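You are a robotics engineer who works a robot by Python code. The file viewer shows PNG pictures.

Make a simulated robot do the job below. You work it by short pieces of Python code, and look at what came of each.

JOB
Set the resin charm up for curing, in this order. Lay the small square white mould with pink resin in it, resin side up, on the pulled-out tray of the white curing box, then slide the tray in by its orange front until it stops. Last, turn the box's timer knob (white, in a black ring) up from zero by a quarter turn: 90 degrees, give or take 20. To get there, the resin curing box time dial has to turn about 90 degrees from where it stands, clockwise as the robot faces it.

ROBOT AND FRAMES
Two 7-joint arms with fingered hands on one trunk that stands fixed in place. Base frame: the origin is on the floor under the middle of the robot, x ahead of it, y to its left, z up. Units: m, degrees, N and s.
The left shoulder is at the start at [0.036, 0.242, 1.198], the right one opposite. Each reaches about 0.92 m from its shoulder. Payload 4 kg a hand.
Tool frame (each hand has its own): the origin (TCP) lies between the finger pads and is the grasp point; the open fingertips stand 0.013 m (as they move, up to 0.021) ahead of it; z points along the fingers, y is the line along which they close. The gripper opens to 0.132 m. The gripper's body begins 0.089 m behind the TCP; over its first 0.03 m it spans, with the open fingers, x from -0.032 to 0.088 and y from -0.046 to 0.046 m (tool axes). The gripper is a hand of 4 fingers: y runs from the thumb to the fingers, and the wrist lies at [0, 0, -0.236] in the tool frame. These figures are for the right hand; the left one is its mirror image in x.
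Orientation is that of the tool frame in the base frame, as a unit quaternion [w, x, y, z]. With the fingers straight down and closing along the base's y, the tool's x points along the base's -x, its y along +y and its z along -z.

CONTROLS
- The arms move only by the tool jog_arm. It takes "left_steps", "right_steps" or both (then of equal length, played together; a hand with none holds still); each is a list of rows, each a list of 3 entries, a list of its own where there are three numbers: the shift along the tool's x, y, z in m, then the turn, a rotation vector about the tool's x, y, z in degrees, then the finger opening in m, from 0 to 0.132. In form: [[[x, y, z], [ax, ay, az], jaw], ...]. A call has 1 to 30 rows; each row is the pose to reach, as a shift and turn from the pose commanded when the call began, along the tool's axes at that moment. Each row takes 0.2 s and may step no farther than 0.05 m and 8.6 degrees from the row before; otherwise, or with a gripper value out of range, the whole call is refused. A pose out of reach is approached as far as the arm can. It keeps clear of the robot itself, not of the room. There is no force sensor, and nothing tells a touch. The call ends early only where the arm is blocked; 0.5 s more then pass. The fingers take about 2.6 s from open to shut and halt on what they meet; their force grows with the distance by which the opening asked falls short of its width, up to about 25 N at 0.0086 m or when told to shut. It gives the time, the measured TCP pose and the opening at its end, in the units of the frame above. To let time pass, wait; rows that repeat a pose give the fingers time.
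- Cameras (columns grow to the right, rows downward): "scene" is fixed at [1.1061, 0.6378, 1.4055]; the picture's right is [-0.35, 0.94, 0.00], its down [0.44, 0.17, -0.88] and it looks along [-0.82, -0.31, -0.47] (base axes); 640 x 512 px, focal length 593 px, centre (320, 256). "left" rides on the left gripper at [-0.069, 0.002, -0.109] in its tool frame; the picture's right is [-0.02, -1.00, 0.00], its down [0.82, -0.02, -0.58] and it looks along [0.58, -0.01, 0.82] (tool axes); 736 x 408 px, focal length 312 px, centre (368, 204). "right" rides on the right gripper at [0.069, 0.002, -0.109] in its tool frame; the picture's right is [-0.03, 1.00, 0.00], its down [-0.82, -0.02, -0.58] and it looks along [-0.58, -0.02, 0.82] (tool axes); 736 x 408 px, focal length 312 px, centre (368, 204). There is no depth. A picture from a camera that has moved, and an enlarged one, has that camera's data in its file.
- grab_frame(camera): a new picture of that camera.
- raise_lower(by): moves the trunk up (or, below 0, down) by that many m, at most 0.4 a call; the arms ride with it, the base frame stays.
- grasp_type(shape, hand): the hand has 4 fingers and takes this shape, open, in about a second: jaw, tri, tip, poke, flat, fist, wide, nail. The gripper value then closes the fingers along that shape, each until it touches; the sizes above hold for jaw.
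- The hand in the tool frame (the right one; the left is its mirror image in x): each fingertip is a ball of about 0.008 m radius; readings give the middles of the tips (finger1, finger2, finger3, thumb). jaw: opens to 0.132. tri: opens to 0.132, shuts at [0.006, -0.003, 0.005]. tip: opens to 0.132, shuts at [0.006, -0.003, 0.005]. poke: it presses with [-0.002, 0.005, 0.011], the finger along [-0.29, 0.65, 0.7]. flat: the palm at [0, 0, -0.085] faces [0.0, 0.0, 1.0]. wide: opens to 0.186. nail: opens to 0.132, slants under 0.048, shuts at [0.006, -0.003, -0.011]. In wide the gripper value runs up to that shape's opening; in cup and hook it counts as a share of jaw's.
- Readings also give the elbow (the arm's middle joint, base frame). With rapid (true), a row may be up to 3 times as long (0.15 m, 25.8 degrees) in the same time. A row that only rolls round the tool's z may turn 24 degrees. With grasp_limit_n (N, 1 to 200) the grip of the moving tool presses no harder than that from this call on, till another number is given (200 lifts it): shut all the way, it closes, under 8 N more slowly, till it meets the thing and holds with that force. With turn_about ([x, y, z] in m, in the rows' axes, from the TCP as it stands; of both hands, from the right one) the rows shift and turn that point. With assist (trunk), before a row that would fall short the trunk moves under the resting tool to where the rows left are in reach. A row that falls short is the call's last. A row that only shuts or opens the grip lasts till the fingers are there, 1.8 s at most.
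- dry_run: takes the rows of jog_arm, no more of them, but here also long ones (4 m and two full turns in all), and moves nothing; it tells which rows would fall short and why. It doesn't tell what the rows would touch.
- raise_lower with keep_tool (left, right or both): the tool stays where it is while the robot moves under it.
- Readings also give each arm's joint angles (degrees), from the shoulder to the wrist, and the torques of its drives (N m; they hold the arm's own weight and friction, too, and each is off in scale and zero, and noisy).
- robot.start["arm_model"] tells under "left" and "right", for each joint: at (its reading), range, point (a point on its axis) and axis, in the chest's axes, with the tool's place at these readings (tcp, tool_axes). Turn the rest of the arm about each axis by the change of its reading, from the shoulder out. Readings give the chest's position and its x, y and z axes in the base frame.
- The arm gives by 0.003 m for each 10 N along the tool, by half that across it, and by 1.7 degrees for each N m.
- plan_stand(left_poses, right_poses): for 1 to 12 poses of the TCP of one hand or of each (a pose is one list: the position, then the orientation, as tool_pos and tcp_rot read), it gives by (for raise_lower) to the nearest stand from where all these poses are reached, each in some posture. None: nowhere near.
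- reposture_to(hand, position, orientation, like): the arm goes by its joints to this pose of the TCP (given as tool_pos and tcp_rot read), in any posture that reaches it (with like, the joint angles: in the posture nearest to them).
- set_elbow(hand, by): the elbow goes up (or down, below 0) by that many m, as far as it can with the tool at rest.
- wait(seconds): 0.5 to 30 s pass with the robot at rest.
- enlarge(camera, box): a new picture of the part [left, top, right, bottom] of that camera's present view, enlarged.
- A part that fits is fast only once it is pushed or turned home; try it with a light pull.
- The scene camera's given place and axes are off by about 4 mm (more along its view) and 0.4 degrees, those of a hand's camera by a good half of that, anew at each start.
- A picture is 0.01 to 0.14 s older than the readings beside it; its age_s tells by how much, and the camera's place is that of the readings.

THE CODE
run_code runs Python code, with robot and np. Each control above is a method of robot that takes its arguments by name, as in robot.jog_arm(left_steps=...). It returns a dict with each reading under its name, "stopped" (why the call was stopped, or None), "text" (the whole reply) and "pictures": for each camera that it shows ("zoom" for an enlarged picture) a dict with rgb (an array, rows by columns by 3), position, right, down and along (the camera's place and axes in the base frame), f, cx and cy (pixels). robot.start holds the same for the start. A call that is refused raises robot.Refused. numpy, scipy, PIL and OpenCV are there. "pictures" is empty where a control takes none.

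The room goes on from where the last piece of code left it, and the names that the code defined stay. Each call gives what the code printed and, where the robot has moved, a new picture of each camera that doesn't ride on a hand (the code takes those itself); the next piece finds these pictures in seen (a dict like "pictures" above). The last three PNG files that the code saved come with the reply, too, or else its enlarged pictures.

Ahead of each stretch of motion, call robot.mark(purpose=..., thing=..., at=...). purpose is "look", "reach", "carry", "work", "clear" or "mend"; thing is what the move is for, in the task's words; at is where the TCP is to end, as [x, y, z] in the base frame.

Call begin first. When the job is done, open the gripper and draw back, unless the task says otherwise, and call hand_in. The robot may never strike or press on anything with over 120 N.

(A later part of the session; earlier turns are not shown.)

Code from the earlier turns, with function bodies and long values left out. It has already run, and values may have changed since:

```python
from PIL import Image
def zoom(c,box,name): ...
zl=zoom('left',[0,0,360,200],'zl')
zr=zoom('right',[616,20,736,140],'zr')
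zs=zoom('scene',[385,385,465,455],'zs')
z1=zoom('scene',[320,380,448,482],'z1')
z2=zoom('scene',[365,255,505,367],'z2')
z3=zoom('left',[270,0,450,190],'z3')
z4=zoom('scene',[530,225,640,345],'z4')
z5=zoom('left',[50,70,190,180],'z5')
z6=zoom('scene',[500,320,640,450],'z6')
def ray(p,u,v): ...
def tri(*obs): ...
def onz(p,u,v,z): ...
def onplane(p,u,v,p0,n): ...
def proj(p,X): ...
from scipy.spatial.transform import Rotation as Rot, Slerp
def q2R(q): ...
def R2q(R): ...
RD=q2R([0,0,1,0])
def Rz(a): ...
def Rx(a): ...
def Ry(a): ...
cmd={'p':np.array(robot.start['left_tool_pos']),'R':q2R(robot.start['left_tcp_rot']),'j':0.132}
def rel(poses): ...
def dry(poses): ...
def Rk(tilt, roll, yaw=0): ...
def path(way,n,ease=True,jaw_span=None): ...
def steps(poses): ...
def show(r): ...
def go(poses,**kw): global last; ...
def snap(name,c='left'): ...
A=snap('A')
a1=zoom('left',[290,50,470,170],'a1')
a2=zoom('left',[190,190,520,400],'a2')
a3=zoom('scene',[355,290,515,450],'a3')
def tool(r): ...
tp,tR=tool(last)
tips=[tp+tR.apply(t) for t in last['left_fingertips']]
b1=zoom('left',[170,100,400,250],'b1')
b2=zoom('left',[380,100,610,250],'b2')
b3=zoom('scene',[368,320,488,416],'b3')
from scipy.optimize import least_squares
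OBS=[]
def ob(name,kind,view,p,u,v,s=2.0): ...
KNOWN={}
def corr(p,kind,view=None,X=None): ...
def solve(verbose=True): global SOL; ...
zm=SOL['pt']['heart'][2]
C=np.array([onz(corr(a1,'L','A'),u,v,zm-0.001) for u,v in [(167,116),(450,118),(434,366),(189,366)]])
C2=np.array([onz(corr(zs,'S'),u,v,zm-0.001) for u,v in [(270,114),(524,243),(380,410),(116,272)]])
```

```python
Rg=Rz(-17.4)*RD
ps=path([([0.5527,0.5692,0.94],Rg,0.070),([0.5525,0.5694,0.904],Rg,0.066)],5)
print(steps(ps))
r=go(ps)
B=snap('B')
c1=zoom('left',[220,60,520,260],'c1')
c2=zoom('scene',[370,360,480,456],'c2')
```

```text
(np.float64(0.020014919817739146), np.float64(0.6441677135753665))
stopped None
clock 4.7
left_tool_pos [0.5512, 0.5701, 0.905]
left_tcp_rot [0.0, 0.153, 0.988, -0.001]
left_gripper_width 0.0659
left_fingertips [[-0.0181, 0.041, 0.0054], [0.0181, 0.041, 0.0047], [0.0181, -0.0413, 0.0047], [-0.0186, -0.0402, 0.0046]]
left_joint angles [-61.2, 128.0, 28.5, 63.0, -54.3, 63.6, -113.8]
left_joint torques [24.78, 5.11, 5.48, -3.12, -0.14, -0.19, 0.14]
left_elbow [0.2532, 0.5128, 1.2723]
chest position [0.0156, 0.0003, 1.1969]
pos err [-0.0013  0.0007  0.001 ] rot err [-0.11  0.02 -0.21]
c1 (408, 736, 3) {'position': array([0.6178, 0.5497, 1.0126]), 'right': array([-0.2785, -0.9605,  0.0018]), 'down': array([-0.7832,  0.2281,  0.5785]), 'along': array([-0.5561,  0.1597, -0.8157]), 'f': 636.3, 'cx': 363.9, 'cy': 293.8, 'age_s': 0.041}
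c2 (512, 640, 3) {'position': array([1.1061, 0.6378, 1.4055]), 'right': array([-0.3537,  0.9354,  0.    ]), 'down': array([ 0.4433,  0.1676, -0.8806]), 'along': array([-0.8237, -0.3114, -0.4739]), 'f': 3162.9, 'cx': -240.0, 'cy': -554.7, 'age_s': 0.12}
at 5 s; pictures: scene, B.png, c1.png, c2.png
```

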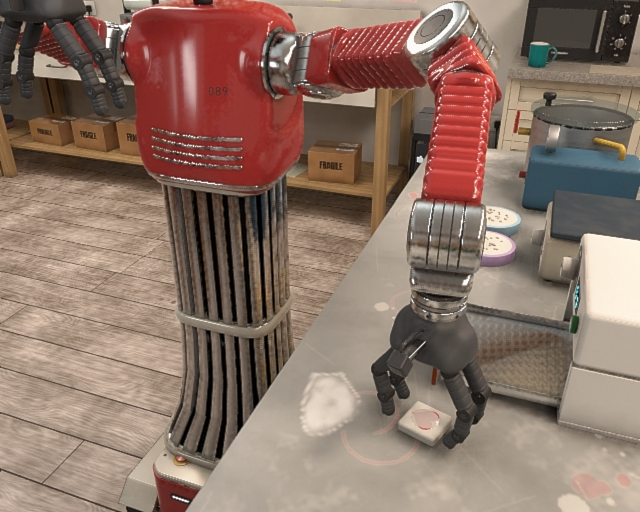

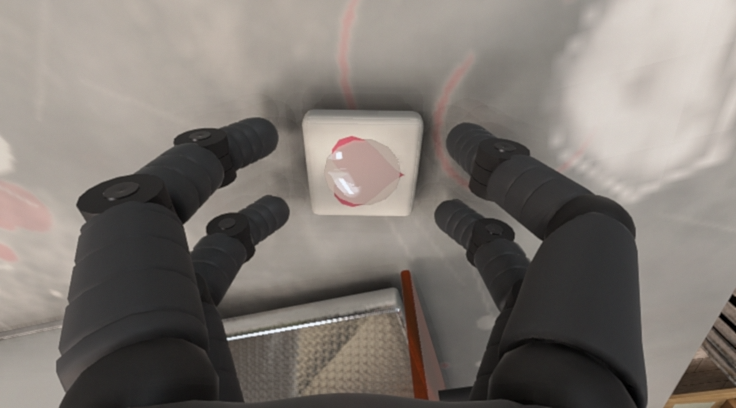

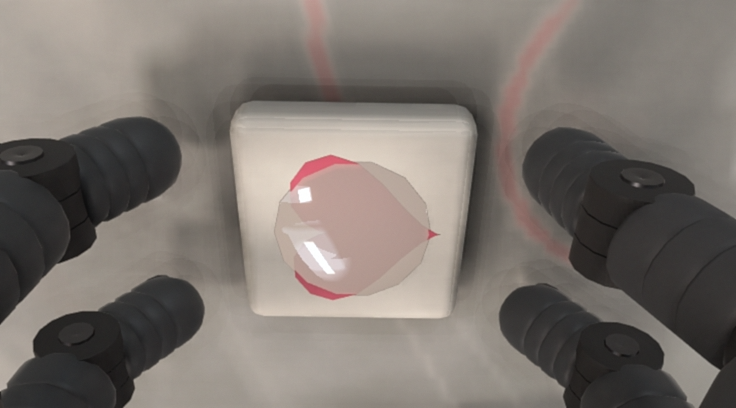

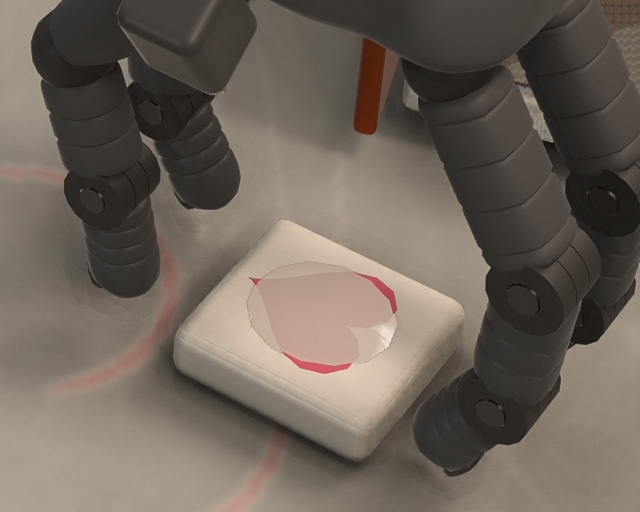

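```python
tp,tR=tool(last)
for i,t in enumerate(last['left_fingertips']): KNOWN['tipB%d'%i]=(tp+tR.apply(t),'B')
ob('tipB0','L','B',c1,140,158,3);ob('tipB1','L','B',c1,170,310,3);ob('tipB2','L','B',c1,533,318,3);ob('tipB3','L','B',c1,564,168,3)
ob('tipB0','S','S',c2,448,434,3);ob('tipB2','S','S',c2,206,175,3);ob('tipB3','S','S',c2,125,262,3)
ob('heart','L','B',c1,440,234,1.5);ob('heart','S','S',c2,248,277,2)
ob('t_r1','L','B',B,473,53,1.5)
ob('obn','L','B',B,406,273,1.5)
ob('kB2','S','S',c2,491,413,3);ob('kB2','L','B',c1,22,153,2)
ob('kB3','S','S',c2,92,200,3);ob('kB3','L','B',c1,641,178,2)
ob('kB4','S','S',c2,151,112,3);ob('kB4','L','B',c1,620,344,2)
solve()
zt=SOL['zt'];zm=SOL['pt']['heart'][2]
C=np.array([onz(corr(c1,'L','B'),u,v,zm-0.001) for u,v in [(229,121),(479,125),(453,319),(251,317)]]);print(C,C.mean(0))
for i in range(4):
    e=C[(i+1)%4]-C[i];print(np.linalg.norm(e).round(4),np.degrees(np.arctan2(e[1],e[0])).round(1))
print('mould in tool',tR.inv().apply(C.mean(0)-tp).round(4))
print('tips',[KNOWN['tipB%d'%i][0].round(4) for i in range(4)])
```

```text
big tipA0 A [1.6 0.5]
  big tipA1 A [ 1.8 -0.8]
  big tipA2 A [ 2.8 -0.8]
  big tipA3 A [4.  0.1]
  big tipB1 B [-1.5  0.2]
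  big tipB3 B [-1.7 -0.1]
cost 21.307165949313216 table z 0.8816 +- 0.0013
S [ 4.7 -4.6  4.9] [-0.04  0.05 -0.16]
L [ 1.7  1.7 -1.1] [-0.09  0.05 -0.03]
R [-0.6 -1.5  0.3] [ 0.1  -0.07 -0.15]
A [-0.  -0.1 -0.1] [-0.03  0.07 -0.02]
B [0.1 0.1 0.1] [ 0.   -0.01 -0.01]
L0 [0. 0. 0.] [ 0.02 -0.02  0.01]
R0 [-0. -0. -0.] [-0.03  0.02  0.02]
hbend [0.3434 0.535  0.9351]
hbend2 [0.3936 0.531  0.92  ]
heart [0.5459 0.5518 0.8956]
kB2 [0.5927 0.6118 0.9188]
kB3 [0.5625 0.518  0.9217]
kB4 [0.5265 0.5225 0.9198]
kn1 [0.6007 0.6133 1.0264]
kn2 [0.5992 0.6117 0.9923]
kn3 [0.565  0.513  0.9936]
kn4 [0.5268 0.5177 0.9899]
knob [0.319  0.6998 1.008 ]
obn [0.4784 0.5657 0.8891]
otf [0.2834 0.5653 0.968 ]
otn [0.481  0.5658 0.9691]
red [0.3124 0.6991 1.0083]
rimfar [0.2919 0.7509 0.906 ]
rimnear [0.4687 0.5745 0.9074]
t_big [0.311  0.4497 0.8816]
t_far [0.2148 0.5312 0.8817]
t_r1 [0.5837 0.5151 0.8817]
t_r2 [0.5929 0.4799 0.8816]
t_s [0.3528 0.4833 0.8816]
t_sh [0.4011 0.5214 0.8816]
t_star [0.3347 0.4757 0.8816]
[[0.5814 0.5855 0.8946]
 [0.5671 0.5391 0.8946]
 [0.5216 0.5534 0.8946]
 [0.5356 0.5994 0.8946]] [0.551425 0.56935  0.8946  ]
0.0486 -107.1
0.0477 162.6
0.0481 73.1
0.0479 -16.9
mould in tool [-0.0004 -0.0006  0.0104]
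tips [array([0.5809, 0.6037, 0.8995]), array([0.5463, 0.6146, 0.9002]), array([0.5215, 0.5362, 0.9004]), array([0.5568, 0.5261, 0.9005])]
at 5 s; pictures: none, as the robot has not moved
```

```python
ps=[([0.5525,0.5692,0.899],Rg,0.062),([0.5525,0.569,0.895],Rg,0.058),([0.5525,0.569,0.895],Rg,0.035)]
r=go(ps,grasp_limit_n=10)
g=robot.grab_frame(camera='left');print({k:v for k,v in g.items() if k not in('pictures',)})
d1=zoom('left',[220,60,520,260],'d1')
d2=zoom('scene',[370,360,480,456],'d2')
```

```text
stopped None
clock 6.1
left_tool_pos [0.5518, 0.5685, 0.8952]
left_tcp_rot [0.0, 0.153, 0.988, -0.001]
left_gripper_width 0.0468
left_fingertips [[-0.0174, 0.0299, 0.0056], [0.0175, 0.0304, 0.0052], [0.0182, -0.0308, 0.0058], [-0.018, -0.0307, 0.0041]]
left_joint angles [-62.4, 128.2, 28.7, 62.8, -54.0, 62.6, -113.9]
left_joint torques [23.93, 5.08, 5.9, -3.36, -0.02, -0.03, 0.15]
left_elbow [0.2595, 0.5098, 1.2662]
chest position [0.0156, 0.0004, 1.1969]
pos err [-0.0007 -0.0005  0.0002] rot err [-0.11  0.02 -0.21]
{'stopped': None, 'text': 'taken', 'taken': ''}
d1 (408, 736, 3) {'position': array([0.6175, 0.5498, 1.0038]), 'right': array([-0.2762, -0.9611,  0.0013]), 'down': array([-0.7851,  0.2264,  0.5766]), 'along': array([-0.5544,  0.1583, -0.817 ]), 'f': 636.3, 'cx': 363.9, 'cy': 293.8, 'age_s': 0.026}
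d2 (512, 640, 3) {'position': array([1.1061, 0.6378, 1.4055]), 'right': array([-0.3537,  0.9354,  0.    ]), 'down': array([ 0.4433,  0.1676, -0.8806]), 'along': array([-0.8237, -0.3114, -0.4739]), 'f': 3162.9, 'cx': -240.0, 'cy': -554.7, 'age_s': 0.105}
at 6 s; pictures: scene, d1.png, d2.png
```

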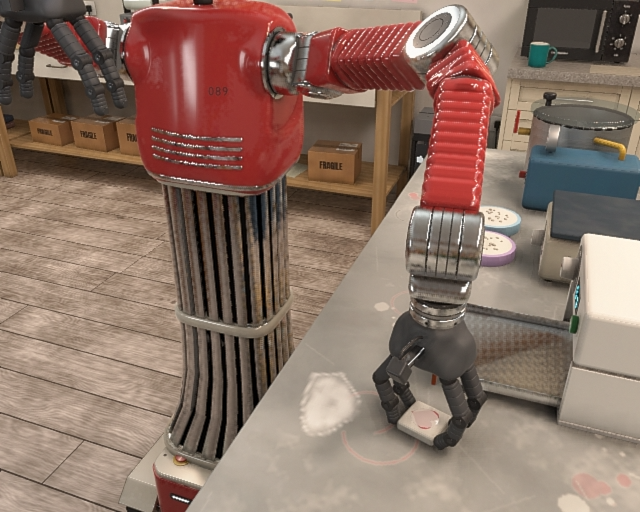

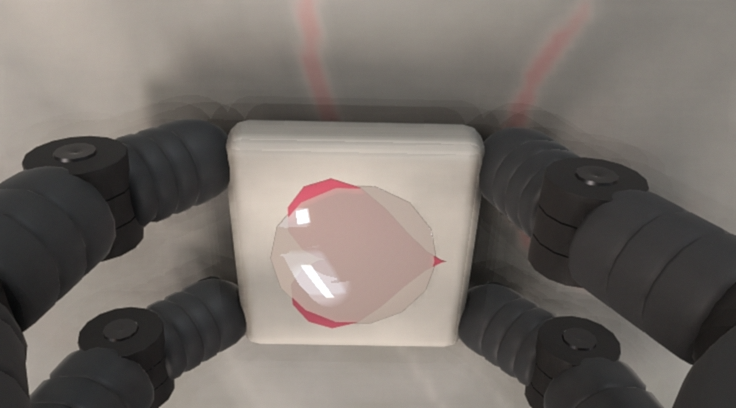

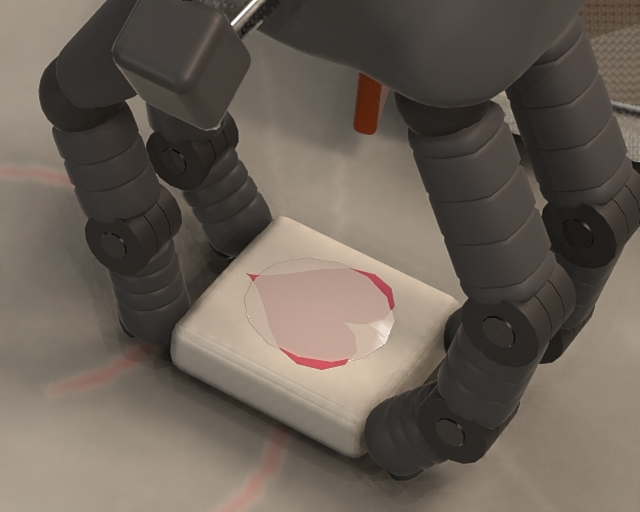

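```python
cmd['j']=0.035
for yaw in (-90,-80):
    Rt=Rz(yaw)*RD
    print('yaw',yaw)
    dry([([0.5525,0.569,0.95],Rg,0.035),([0.53,0.61,1.0],Rz(-35)*RD,0.035),([0.40,0.645,1.0],Rt,0.035),([0.382,0.645,0.91],Rt,0.035),([0.382,0.63,1.0],Rt,0.06),
     ([0.382,0.52,1.0],Rk(50,-yaw),0.13),([0.382,0.53,0.94],Rk(40,-yaw),0.13),([0.382,0.70,0.94],Rk(40,-yaw),0.13),([0.33,0.64,1.02],Rk(15,0),0.06),([0.319,0.705,1.005],Rk(15,0),0.06),([0.319,0.705,1.005],Rk(15,90),0.06)])
Lc=lambda p,v:corr(p,'L',v)
Sc=lambda p:corr(p,'S')
print('floor far corner',tri((Lc(a2,'A'),238,340),(Lc(zl,'L0'),314,216)))
print('floor near corner',onz(Lc(a2,'A'),418,90,0.895))
print('box bottom corner',onz(Sc(z6),316,410,0.8816),onz(Sc(z6),640,487,0.8816))
for nm,u,v in [('side top front',372,163),('upper lower front',378,160),('side bottom',318,400)]:
    print(nm,onplane(Sc(z6),u,v,[0.488,0,0],[1,0,0]))
for nm,u,v in [('top corner',415,380),('green',345,425)]:
    print(nm,[onplane(Sc(z4),u,v,[x,0,0],[1,0,0]) for x in (0.445,0.485)])
print('far top corner',onplane(Sc(z4),400,42,[0.28,0,0],[1,0,0]))
```

```text
yaw -90
left hand would fall short: row 3, 4, 5 (row 3: joint 7 at its end (1 is at the shoulder); short by 0.026 m and 11.0 degrees; another posture of the arm reaches the last pose; with assist the robot looks for a place from which the rows are in reach)
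left fingertips at the last pose, as now bent (base frame): [[0.349, 0.705, 0.987], [0.349, 0.714, 1.022], [0.288, 0.714, 1.022], [0.288, 0.705, 0.987]]
yaw -80
every row is in reach
left fingertips at the last pose, as now bent (base frame): [[0.349, 0.705, 0.987], [0.349, 0.714, 1.022], [0.288, 0.714, 1.022], [0.288, 0.705, 0.987]]
floor far corner (array([0.2957, 0.7468, 0.8947]), [0.0013, 0.0013])
floor near corner [0.4573 0.585  0.895 ]
box bottom corner [0.4875 0.7218 0.8816] [0.4866 0.8133 0.8816]
side top front [0.488  0.7197 0.978 ]
upper lower front [0.488  0.721  0.9795]
side bottom [0.488  0.7215 0.8862]
top corner [array([0.445 , 0.7286, 1.0184]), array([0.485 , 0.7231, 1.0422])]
green [array([0.445 , 0.7141, 0.9998]), array([0.485 , 0.7095, 1.0248])]
far top corner [0.28   0.7214 1.0446]
at 6 s; pictures: scene
```

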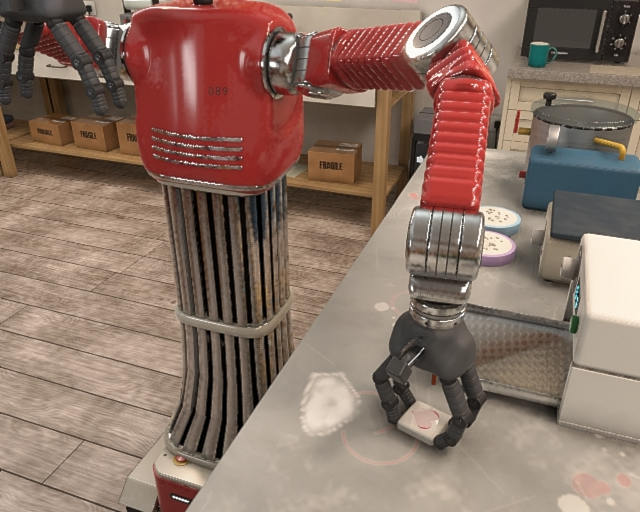

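```python
BOX={'plate':([0.282,0.562,0.887],[0.483,0.570,0.970]),'box':([0.277,0.720,0.88],[0.489,0.95,1.048]),'knob':([0.304,0.698,0.993],[0.334,0.722,1.023]),
     'green':([0.432,0.710,0.985],[0.468,0.722,1.02]),'handle':([0.338,0.528,0.930],[0.426,0.565,0.940]),'rimN':([0.462,0.57,0.888],[0.474,0.72,0.908]),'rimF':([0.288,0.57,0.888],[0.298,0.72,0.908]),'table':([-1,0.36,0.5],[2,1.2,0.882])}
def handpts(w):
    h=w/2+0.008;P=[]
    for sx in (-0.018,0.018):
        for sy,k1 in ((1,(0.030+0.63*h,-0.049)),(-1,(0.036+0.63*h,-0.066))):
            ch=[(0.03,-0.095,0.014),(k1[0],k1[1],0.014),(0.022+0.76*h,-0.015,0.012),(h,0.005,0.008)]
            for a,b in zip(ch[:-1],ch[1:]):
                for t in np.linspace(0,1,4):
                    c=np.array(a)*(1-t)+np.array(b)*t;P.append([sx,sy*c[0],c[1],c[2]])
    for z in (-0.11,-0.13,-0.16,-0.2,-0.24): P.append([0,0,z,0.046 if z>-0.19 else 0.06])
    P.append([-0.072,0,-0.112,0.022])
    return np.array(P)
def clear(poses,w=None,skip=()):
    best={}
    a=[(cmd['p'],cmd['R'],cmd['j'])]+list(poses)
    for i,(p,R,j) in enumerate(a):
        H=handpts(w if w else j);X=np.array(p)+R.apply(H[:,:3])
        for n,(lo,hi) in BOX.items():
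            if n in skip: continue
            d=(np.linalg.norm(np.maximum(np.maximum(np.array(lo)-X,X-np.array(hi)),0),axis=1)-H[:,3]).min()
            if n not in best or d<best[n][0]: best[n]=(round(float(d),3),i)
    print(best)
Rt=Rz(-72)*RD
ps=path([([0.5525,0.569,0.93],Rg,0.035),([0.543,0.578,0.985],Rz(-25)*RD,0.035),([0.475,0.612,1.008],Rz(-50)*RD,0.035),([0.398,0.637,0.985],Rz(-69)*RD,0.035),([0.382,0.641,0.928],Rt,0.035)],16)
print(steps(ps));clear(ps,0.048);d=dry(ps)
```

```text
(np.float64(0.029771210378678692), np.float64(6.8323955800812275))
{'plate': (0.017, 6), 'box': (0.032, 15), 'knob': (0.03, 16), 'green': (0.023, 14), 'handle': (0.033, 16), 'rimN': (0.034, 16), 'rimF': (0.037, 16), 'table': (0.0, 0)}
every row is in reach
left fingertips at the last pose, as now bent (base frame): [[0.416, 0.633, 0.924], [0.405, 0.667, 0.924], [0.347, 0.648, 0.924], [0.358, 0.614, 0.924]]
at 6 s; pictures: scene
```

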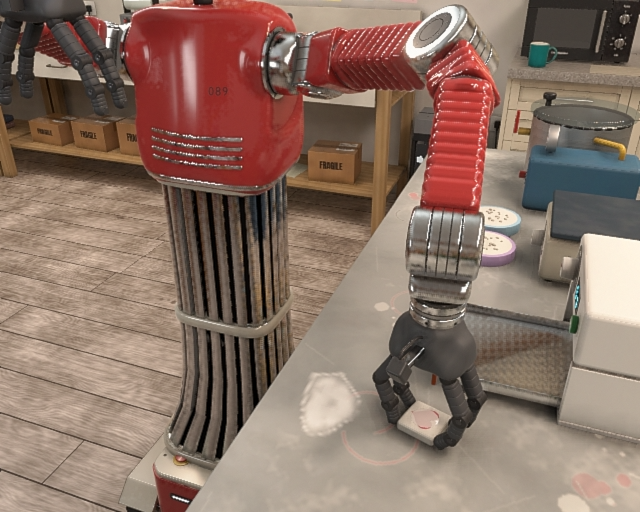

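```python
robot.mark(purpose='carry',thing='mould with pink resin, onto the pulled-out tray',at=[0.382,0.641,0.908])
r=go(ps)
Cc=snap('C')
e2=zoom('scene',[425,265,605,409],'e2')
```

```text
stopped None
clock 9.8
left_tool_pos [0.3815, 0.6423, 0.9289]
left_tcp_rot [-0.003, 0.587, 0.809, -0.001]
left_gripper_width 0.0463
left_fingertips [[-0.0174, 0.0299, 0.0056], [0.0175, 0.0304, 0.0052], [0.0182, -0.0308, 0.0058], [-0.018, -0.0307, 0.0041]]
left_joint angles [-13.3, 84.5, 17.0, 89.1, -95.4, 90.5, -164.5]
left_joint torques [11.12, 14.78, 8.34, -0.39, -0.12, -0.01, 0.15]
left_elbow [0.058, 0.5957, 1.1728]
chest position [0.0171, 0.0003, 1.2003]
pos err [-0.0005  0.0013  0.0009] rot err [0.11 0.35 0.07]
e2 (512, 640, 3) {'position': array([1.1061, 0.6378, 1.4055]), 'right': array([-0.3537,  0.9354,  0.    ]), 'down': array([ 0.4433,  0.1676, -0.8806]), 'along': array([-0.8237, -0.3114, -0.4739]), 'f': 2108.6, 'cx': -373.3, 'cy': -32.0, 'age_s': 0.093}
at 10 s; pictures: scene, C.png, e2.png
```

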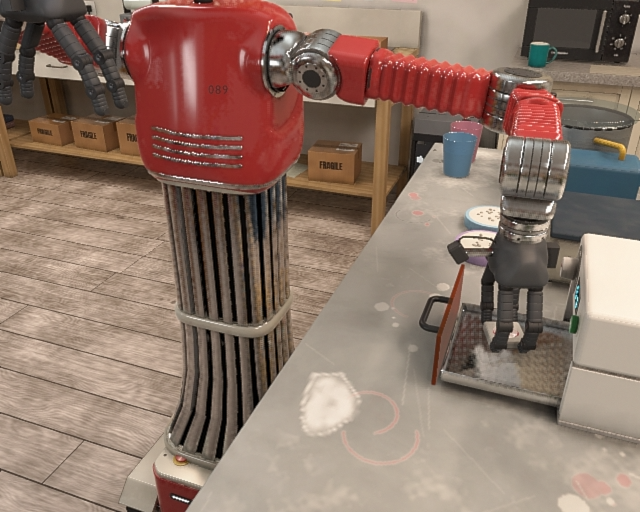

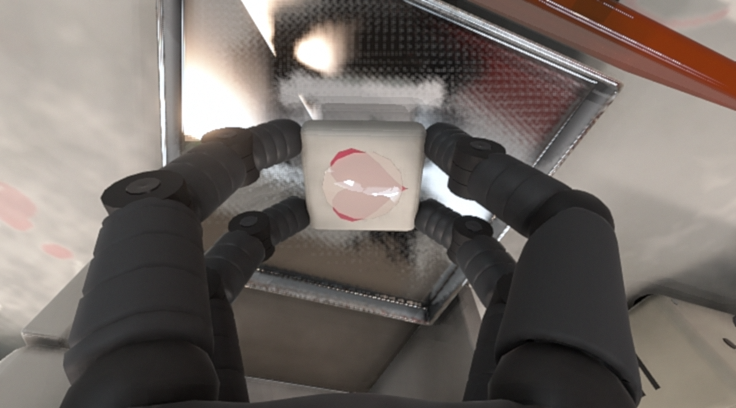

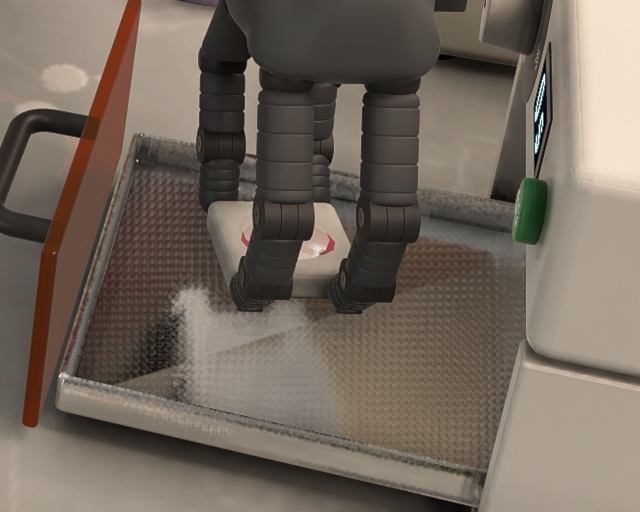

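```python
f1=zoom('left',[530,30,680,130],'f1')
f2=zoom('left',[360,260,500,350],'f2')
f3=zoom('scene',[440,285,510,341],'f3')
```

```text
f1 (408, 736, 3) {'position': array([0.4051, 0.575 , 1.0378]), 'right': array([-0.9422, -0.335 ,  0.0051]), 'down': array([-0.2703,  0.7691,  0.5791]), 'along': array([-0.1979,  0.5443, -0.8152]), 'f': 1272.7, 'cx': -599.0, 'cy': 709.9, 'age_s': 0.014}
f2 (408, 736, 3) {'position': array([0.4051, 0.575 , 1.0378]), 'right': array([-0.9422, -0.335 ,  0.0051]), 'down': array([-0.2703,  0.7691,  0.5791]), 'along': array([-0.1979,  0.5443, -0.8152]), 'f': 1414.1, 'cx': 86.9, 'cy': -253.9, 'age_s': 0.014}
f3 (512, 640, 3) {'position': array([1.1061, 0.6378, 1.4055]), 'right': array([-0.3537,  0.9354,  0.    ]), 'down': array([ 0.4433,  0.1676, -0.8806]), 'along': array([-0.8237, -0.3114, -0.4739]), 'f': 5422.2, 'cx': -1097.1, 'cy': -265.1, 'age_s': 0.093}
at 10 s; pictures: f1.png, f2.png, f3.png
```

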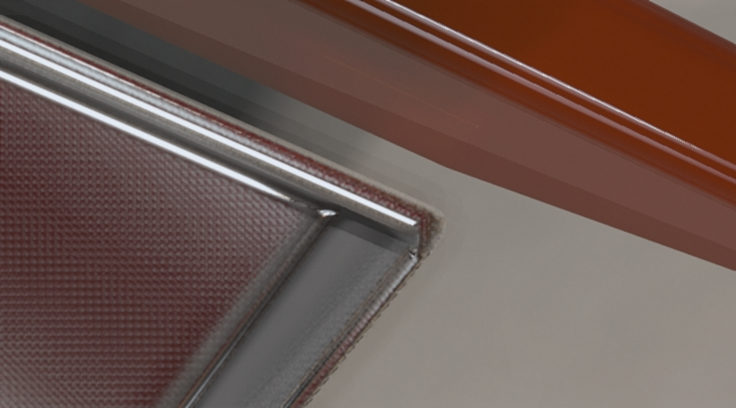

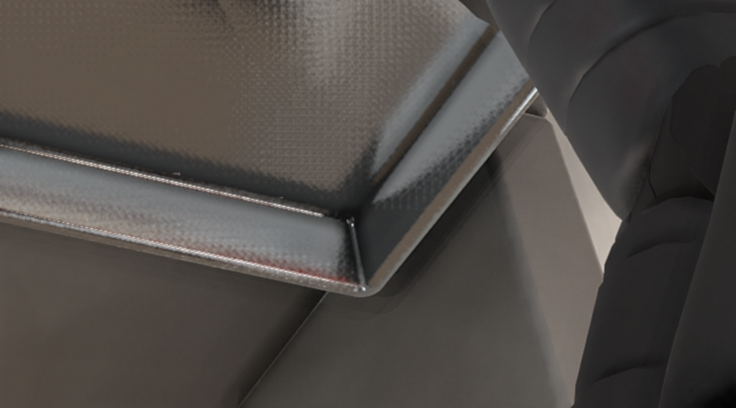

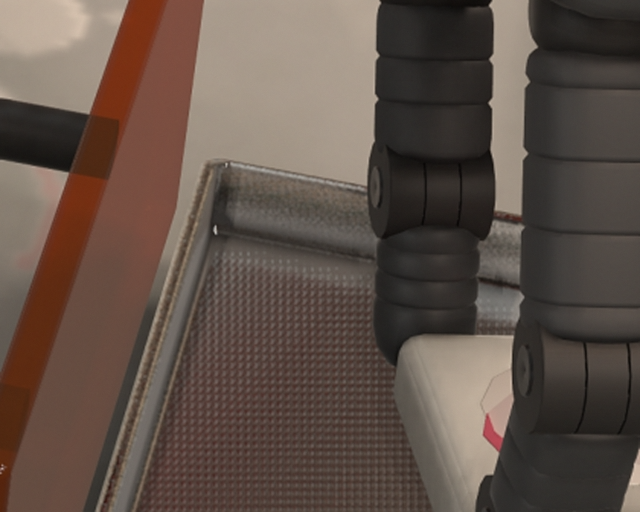

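```python
print('front-far floor',tri((Lc(f1,'C'),328,213),(Sc(f3),217,233)))
print('front-far rim',tri((Lc(f1,'C'),428,232),(Sc(f3),218,163)))
print('back-far floor',tri((Lc(f2,'C'),351,219),(Lc(zl,'L0'),312,218)),tri((Lc(f2,'C'),351,219),(Lc(a2,'A'),236,343)))
print('back-far rim',tri((Lc(f2,'C'),364,290),(Lc(zl,'L0'),301,229),(Lc(a2,'A'),229,364)))
tp,tR=tool(last)
hm=tri((Lc(Cc,'C'),407,188),(Sc(e2),275,222))
print('mould bottom below TCP at pick-up', 0.8952-0.8816)
print('heart px in d1 ->',368+(446-363.9)/2.04,204+(261-293.8)/2.04)
```

```text
front-far floor (array([0.2925, 0.5759, 0.8926]), [0.0007, 0.0007])
front-far rim (array([0.2912, 0.5741, 0.9056]), [0.0009, 0.0009])
back-far floor (array([0.2936, 0.7505, 0.8933]), [0.0007, 0.0007]) (array([0.295 , 0.747 , 0.8956]), [0.0001, 0.0001])
back-far rim (array([0.2921, 0.7508, 0.906 ]), [0.0005, 0.0003, 0.0003])
mould bottom below TCP at pick-up 0.013599999999999945
heart px in d1 -> 408.2450980392157 187.92156862745097
at 10 s; pictures: none, as the robot has not moved
```

```python
t0=last['left_joint torques']
ps=[([0.382,0.641,z],Rt,0.035) for z in (0.921,0.913,0.908,0.9055)]
r=go(ps)
g1=zoom('left',[220,60,520,260],'g1')
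g2=zoom('scene',[460,305,560,385],'g2')
```

```text
stopped None
clock 10.9
left_tool_pos [0.3815, 0.6405, 0.908]
left_tcp_rot [-0.002, 0.587, 0.81, 0.0]
left_gripper_width 0.0464
left_fingertips [[-0.0174, 0.0299, 0.0056], [0.0175, 0.0304, 0.0052], [0.0182, -0.0308, 0.0058], [-0.018, -0.0307, 0.0041]]
left_joint angles [-13.4, 85.4, 12.8, 88.5, -94.4, 86.1, -164.4]
left_joint torques [8.49, 13.37, 6.82, 0.14, 0.27, -0.15, 0.1]
left_elbow [0.0579, 0.5973, 1.1725]
chest position [0.0155, 0.0007, 1.2011]
pos err [-0.0005 -0.0005  0.0025] rot err [0.13 0.19 0.14]
g1 (408, 736, 3) {'position': array([0.4044, 0.5757, 1.017 ]), 'right': array([-0.9425, -0.3342,  0.0021]), 'down': array([-0.271 ,  0.7678,  0.5806]), 'along': array([-0.1957,  0.5466, -0.8142]), 'f': 636.3, 'cx': 363.9, 'cy': 293.8, 'age_s': 0.016}
g2 (512, 640, 3) {'position': array([1.1061, 0.6378, 1.4055]), 'right': array([-0.3537,  0.9354,  0.    ]), 'down': array([ 0.4433,  0.1676, -0.8806]), 'along': array([-0.8237, -0.3114, -0.4739]), 'f': 3795.5, 'cx': -896.0, 'cy': -313.6, 'age_s': 0.128}
at 11 s; pictures: scene, g1.png, g2.png
```

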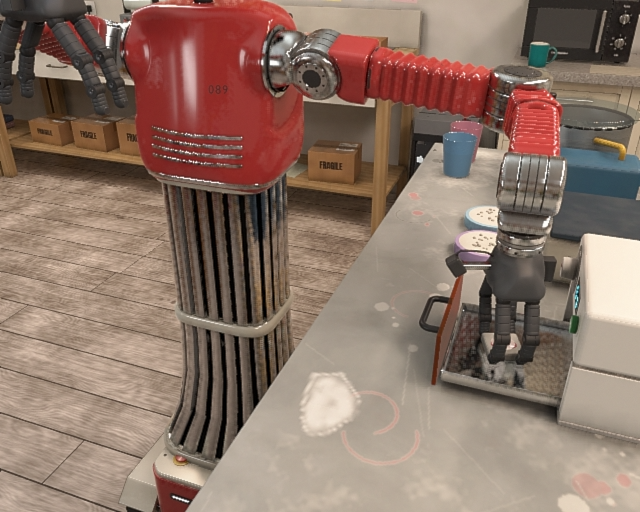

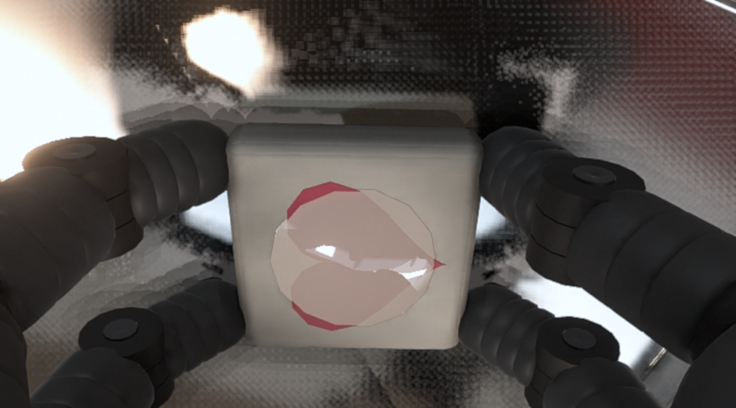

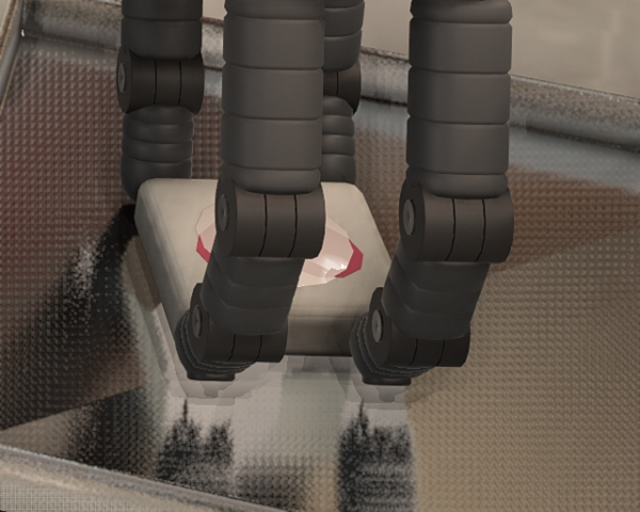

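```python
save=dict(cmd)
rel_rows=[(np.array([0.382,0.641,0.9055]),Rt,0.060)]
cmd['j']=0.060
ps2=path([([0.382,0.639,0.96],Rt,0.064),([0.382,0.602,1.010],Rk(74,76),0.085),([0.382,0.540,1.000],Rk(54,84),0.11),([0.382,0.517,0.958],Rk(43,89),0.12),([0.382,0.526,0.934],Rk(40,90),0.12)],14)
print(steps(ps2));clear(ps2)
cmd.update(save)
d=dry(rel_rows+ps2+[([0.382,0.695,0.934],Rk(40,90),0.12),([0.35,0.64,0.99],Rk(15,40),0.07),([0.319,0.67,1.008],Rk(0,0),0.06),([0.319,0.705,1.008],Rk(0,0),0.06),([0.319,0.705,1.008],Rk(0,95),0.06)])
```

```text
(np.float64(0.02527178274700317), np.float64(7.753630330109515))
{'plate': (0.013, 14), 'box': (0.031, 0), 'knob': (0.029, 1), 'green': (0.022, 2), 'handle': (0.016, 14), 'rimN': (0.017, 0), 'rimF': (0.021, 0), 'table': (0.01, 0)}
every row is in reach
left fingertips at the last pose, as now bent (base frame): [[0.347, 0.71, 0.988], [0.35, 0.71, 1.024], [0.29, 0.71, 1.029], [0.286, 0.71, 0.994]]
at 11 s; pictures: scene
```

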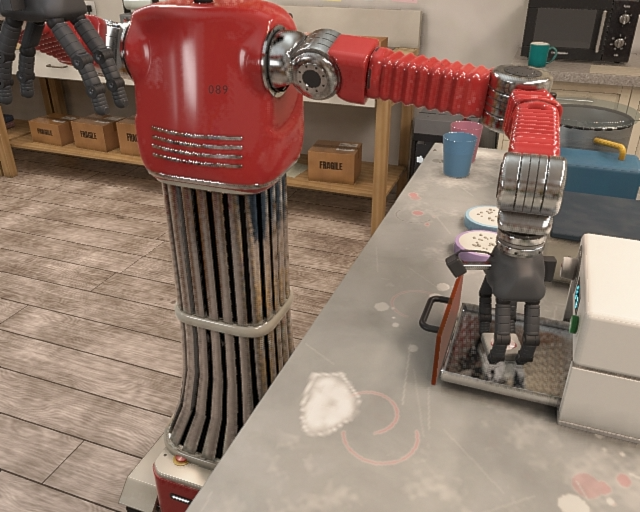

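```python
robot.mark(purpose='clear',thing='mould with pink resin',at=[0.382,0.639,0.96])
r=go(rel_rows)
robot.mark(purpose='reach',thing="tray's orange front",at=[0.382,0.526,0.934])
r=go(ps2)
D=snap('D')
h2=zoom('scene',[380,230,620,422],'h2')
```

```text
stopped None
clock 12.4
left_tool_pos [0.3829, 0.641, 0.9089]
left_tcp_rot [-0.002, 0.588, 0.809, 0.0]
left_gripper_width 0.062
left_fingertips [[-0.0183, 0.0404, 0.0045], [0.0177, 0.0407, 0.0047], [0.0179, -0.0391, 0.0055], [-0.0188, -0.0376, 0.0044]]
left_joint angles [-13.4, 85.4, 12.9, 88.6, -94.5, 86.0, -164.5]
left_joint torques [8.89, 13.36, 6.16, -0.1, -0.21, 0.03, 0.11]
left_elbow [0.0579, 0.5973, 1.1725]
chest position [0.0157, 0.0006, 1.201]
pos err [0.0009 0.     0.0034] rot err [ 0.13  0.19 -0.02]
stopped None
clock 15.8
left_tool_pos [0.3814, 0.5264, 0.9353]
left_tcp_rot [-0.299, 0.641, 0.64, 0.3]
left_gripper_width 0.1196
left_fingertips [[-0.0176, 0.0674, 0.005], [0.018, 0.0681, 0.0043], [0.0177, -0.0684, 0.0053], [-0.0184, -0.0676, 0.0049]]
left_joint angles [-48.5, 123.4, 20.9, 123.9, -118.0, 93.8, -115.6]
left_joint torques [17.85, 5.88, 5.86, -0.23, -0.49, 0.74, 0.12]
left_elbow [0.2149, 0.5335, 1.3009]
chest position [0.0166, -0.0007, 1.1972]
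pos err [-0.0006  0.0004  0.0013] rot err [ 0.12 -0.04 -0.11]
h2 (512, 640, 3) {'position': array([1.1061, 0.6378, 1.4055]), 'right': array([-0.3537,  0.9354,  0.    ]), 'down': array([ 0.4433,  0.1676, -0.8806]), 'along': array([-0.8237, -0.3114, -0.4739]), 'f': 1581.5, 'cx': -160.0, 'cy': 69.3, 'age_s': 0.085}
at 16 s; pictures: scene, D.png, h2.png
```

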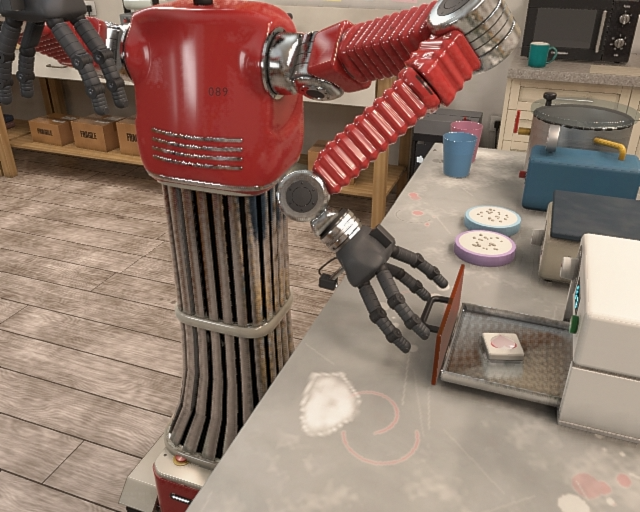

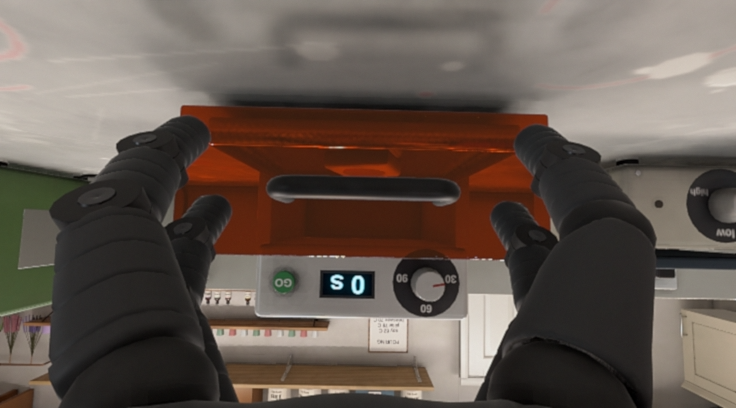

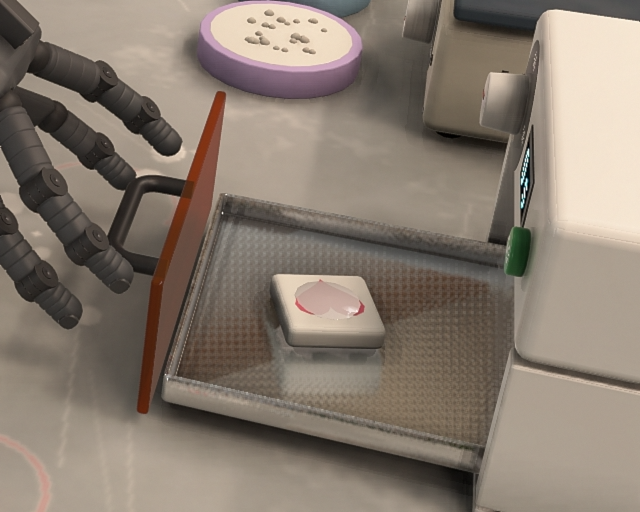

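```python
k1=zoom('left',[380,245,480,325],'k1')
Image.fromarray(k1['rgb'][::-1,::-1]).save('k1r.png')
k2=zoom('left',[240,170,490,330],'k2')
Image.fromarray(k2['rgb'][::-1,::-1]).save('k2r.png')
```

```text
k1 (408, 736, 3) {'position': array([0.3826, 0.398 , 0.9518]), 'right': array([-0.9997, -0.0125, -0.0215]), 'down': array([-0.0224,  0.0809,  0.9964]), 'along': array([-0.0108,  0.9967, -0.0812]), 'f': 1590.8, 'cx': 51.8, 'cy': -209.1, 'age_s': 0.039}
k2 (408, 736, 3) {'position': array([0.3826, 0.398 , 0.9518]), 'right': array([-0.9997, -0.0125, -0.0215]), 'down': array([-0.0224,  0.0809,  0.9964]), 'along': array([-0.0108,  0.9967, -0.0812]), 'f': 795.4, 'cx': 375.6, 'cy': 86.7, 'age_s': 0.039}
at 16 s; pictures: k1r.png, k2.png, k2r.png
```

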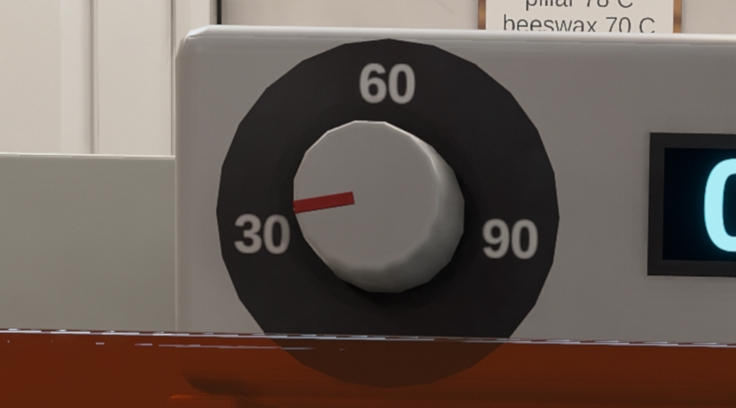

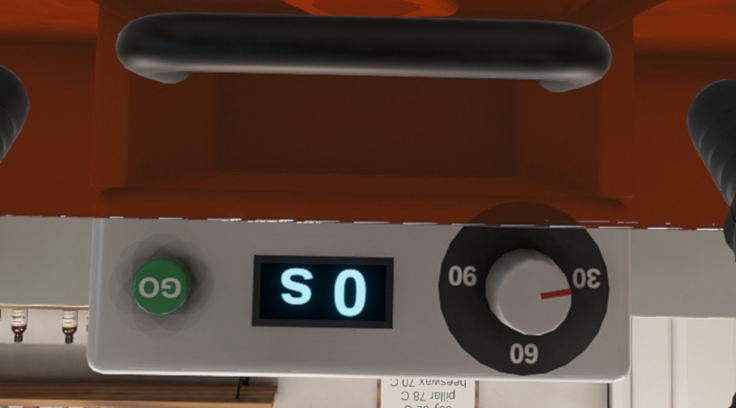

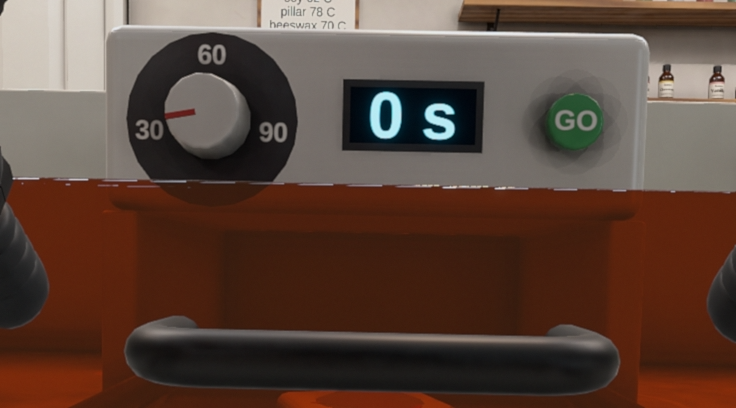

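```python
Rp=Rk(40,90)
ps=path([([0.382,0.680,0.934],Rp,0.12)],13)
print([round(float(p[0][1]),3) for p in ps])
robot.mark(purpose='work',thing='slide the tray in by its orange front',at=[0.382,0.693,0.934])
r=go(ps)
E=snap('E')
m2=zoom('scene',[500,250,640,440],'m2')
```

```text
[0.531, 0.539, 0.549, 0.563, 0.578, 0.595, 0.611, 0.628, 0.643, 0.657, 0.667, 0.675, 0.68]
stopped None
clock 18.7
left_tool_pos [0.382, 0.6798, 0.9351]
left_tcp_rot [-0.298, 0.642, 0.64, 0.3]
left_gripper_width 0.1197
left_fingertips [[-0.0176, 0.0674, 0.005], [0.018, 0.0681, 0.0043], [0.0177, -0.0684, 0.0053], [-0.0184, -0.0676, 0.0049]]
left_joint angles [-29.9, 106.2, 3.7, 109.6, -131.2, 84.7, -140.2]
left_joint torques [13.48, 11.43, 7.14, -1.25, -0.92, 0.53, 0.13]
left_elbow [0.1185, 0.582, 1.2622]
chest position [0.0165, 0.0006, 1.1976]
pos err [ 0.     -0.0002  0.0011] rot err [ 0.01 -0.08 -0.22]
m2 (512, 640, 3) {'position': array([1.1061, 0.6378, 1.4055]), 'right': array([-0.3537,  0.9354,  0.    ]), 'down': array([ 0.4433,  0.1676, -0.8806]), 'along': array([-0.8237, -0.3114, -0.4739]), 'f': 1598.1, 'cx': -222.3, 'cy': 16.2, 'age_s': 0.122}
at 19 s; pictures: scene, E.png, m2.png
```

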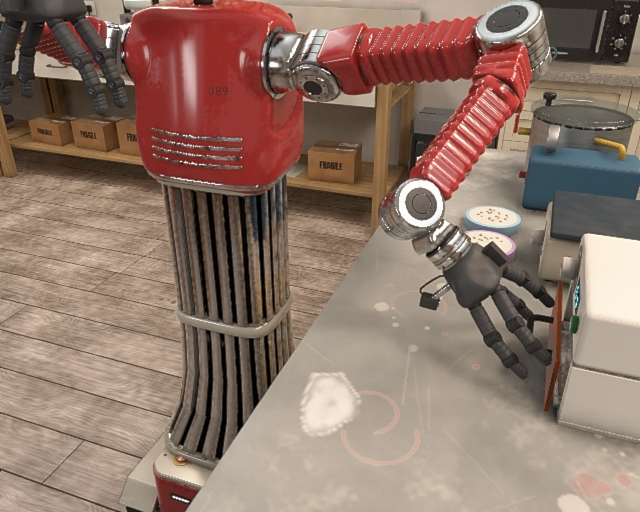

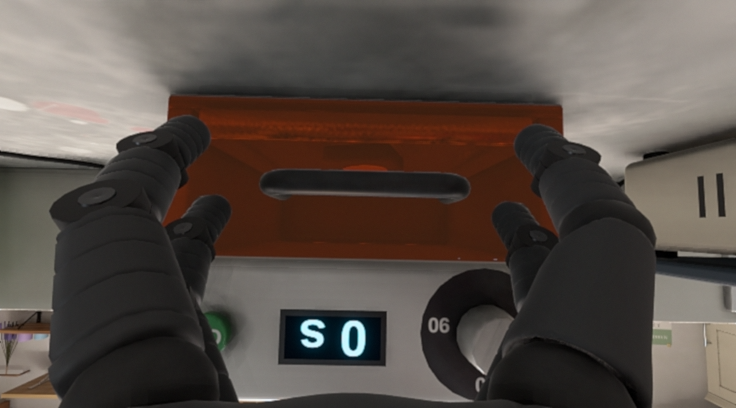

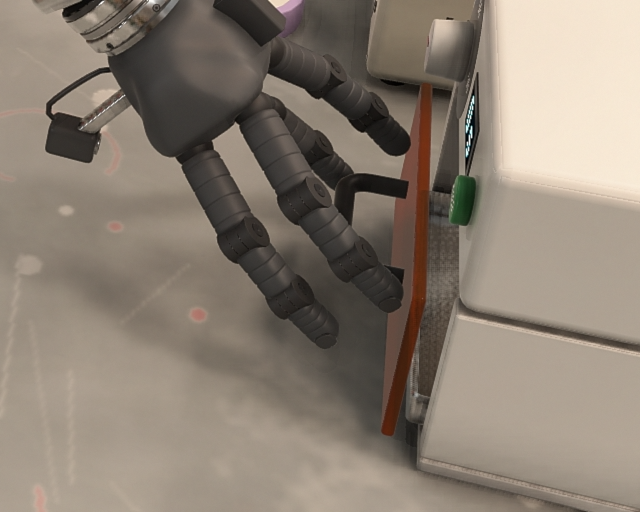

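```python
n2=zoom('scene',[530,350,610,430],'n2')
print('plate top near',onplane(Sc(m2),419,301,[0.480,0,0],[1,0,0]),'bottom near',onplane(Sc(m2),387,433,[0.480,0,0],[1,0,0]))
print('box front',onplane(Sc(m2),419,464,[0.4875,0,0],[1,0,0]),onplane(Sc(m2),459,300,[0.4875,0,0],[1,0,0]))
print('tray front rim',onplane(Sc(m2),413,395,[0.471,0,0],[1,0,0]))
```

```text
n2 (512, 640, 3) {'position': array([1.1061, 0.6378, 1.4055]), 'right': array([-0.3537,  0.9354,  0.    ]), 'down': array([ 0.4433,  0.1676, -0.8806]), 'along': array([-0.8237, -0.3114, -0.4739]), 'f': 3795.5, 'cx': -1280.0, 'cy': -601.6, 'age_s': 0.122}
plate top near [0.48   0.7062 0.9678] bottom near [0.48   0.7062 0.8917]
box front [0.4875 0.7215 0.8847] [0.4875 0.7206 0.978 ]
tray front rim [0.471  0.714  0.9094]
at 19 s; pictures: n2.png
```

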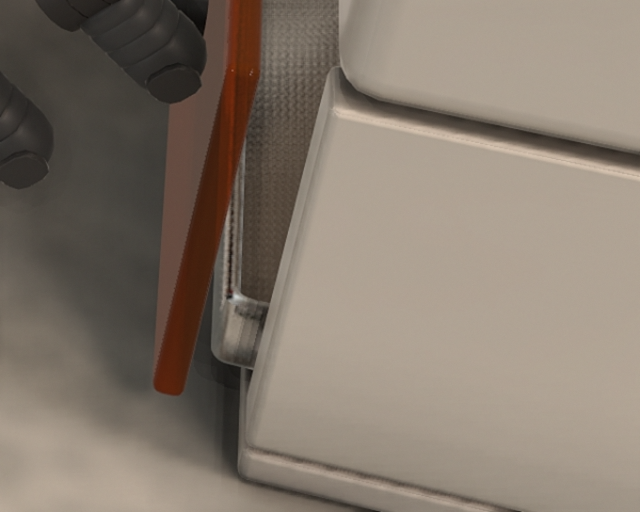

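```python
ps=[([0.382,y,0.934],Rp,0.12) for y in (0.684,0.688,0.6915,0.6945)]
r=go(ps)
n3=zoom('scene',[530,350,610,430],'n3')
F=snap('F')
```

```text
stopped None
clock 20.0
left_tool_pos [0.3802, 0.6883, 0.9359]
left_tcp_rot [-0.298, 0.641, 0.641, 0.298]
left_gripper_width 0.1197
left_fingertips [[-0.0176, 0.0674, 0.005], [0.0177, 0.0691, 0.0047], [0.0186, -0.0697, 0.0046], [-0.0184, -0.0676, 0.0049]]
left_joint angles [-28.1, 104.7, 2.7, 108.3, -132.1, 84.2, -142.4]
left_joint torques [13.03, 12.85, 6.31, -4.3, -2.16, 1.7, 0.1]
left_elbow [0.1079, 0.5839, 1.2579]
chest position [0.0172, -0.0014, 1.198]
pos err [-0.0018 -0.0062  0.0019] rot err [-0.13  0.   -0.  ]
n3 (512, 640, 3) {'position': array([1.1061, 0.6378, 1.4055]), 'right': array([-0.3537,  0.9354,  0.    ]), 'down': array([ 0.4433,  0.1676, -0.8806]), 'along': array([-0.8237, -0.3114, -0.4739]), 'f': 3795.5, 'cx': -1280.0, 'cy': -601.6, 'age_s': 0.107}
at 20 s; pictures: scene, n3.png, F.png
```

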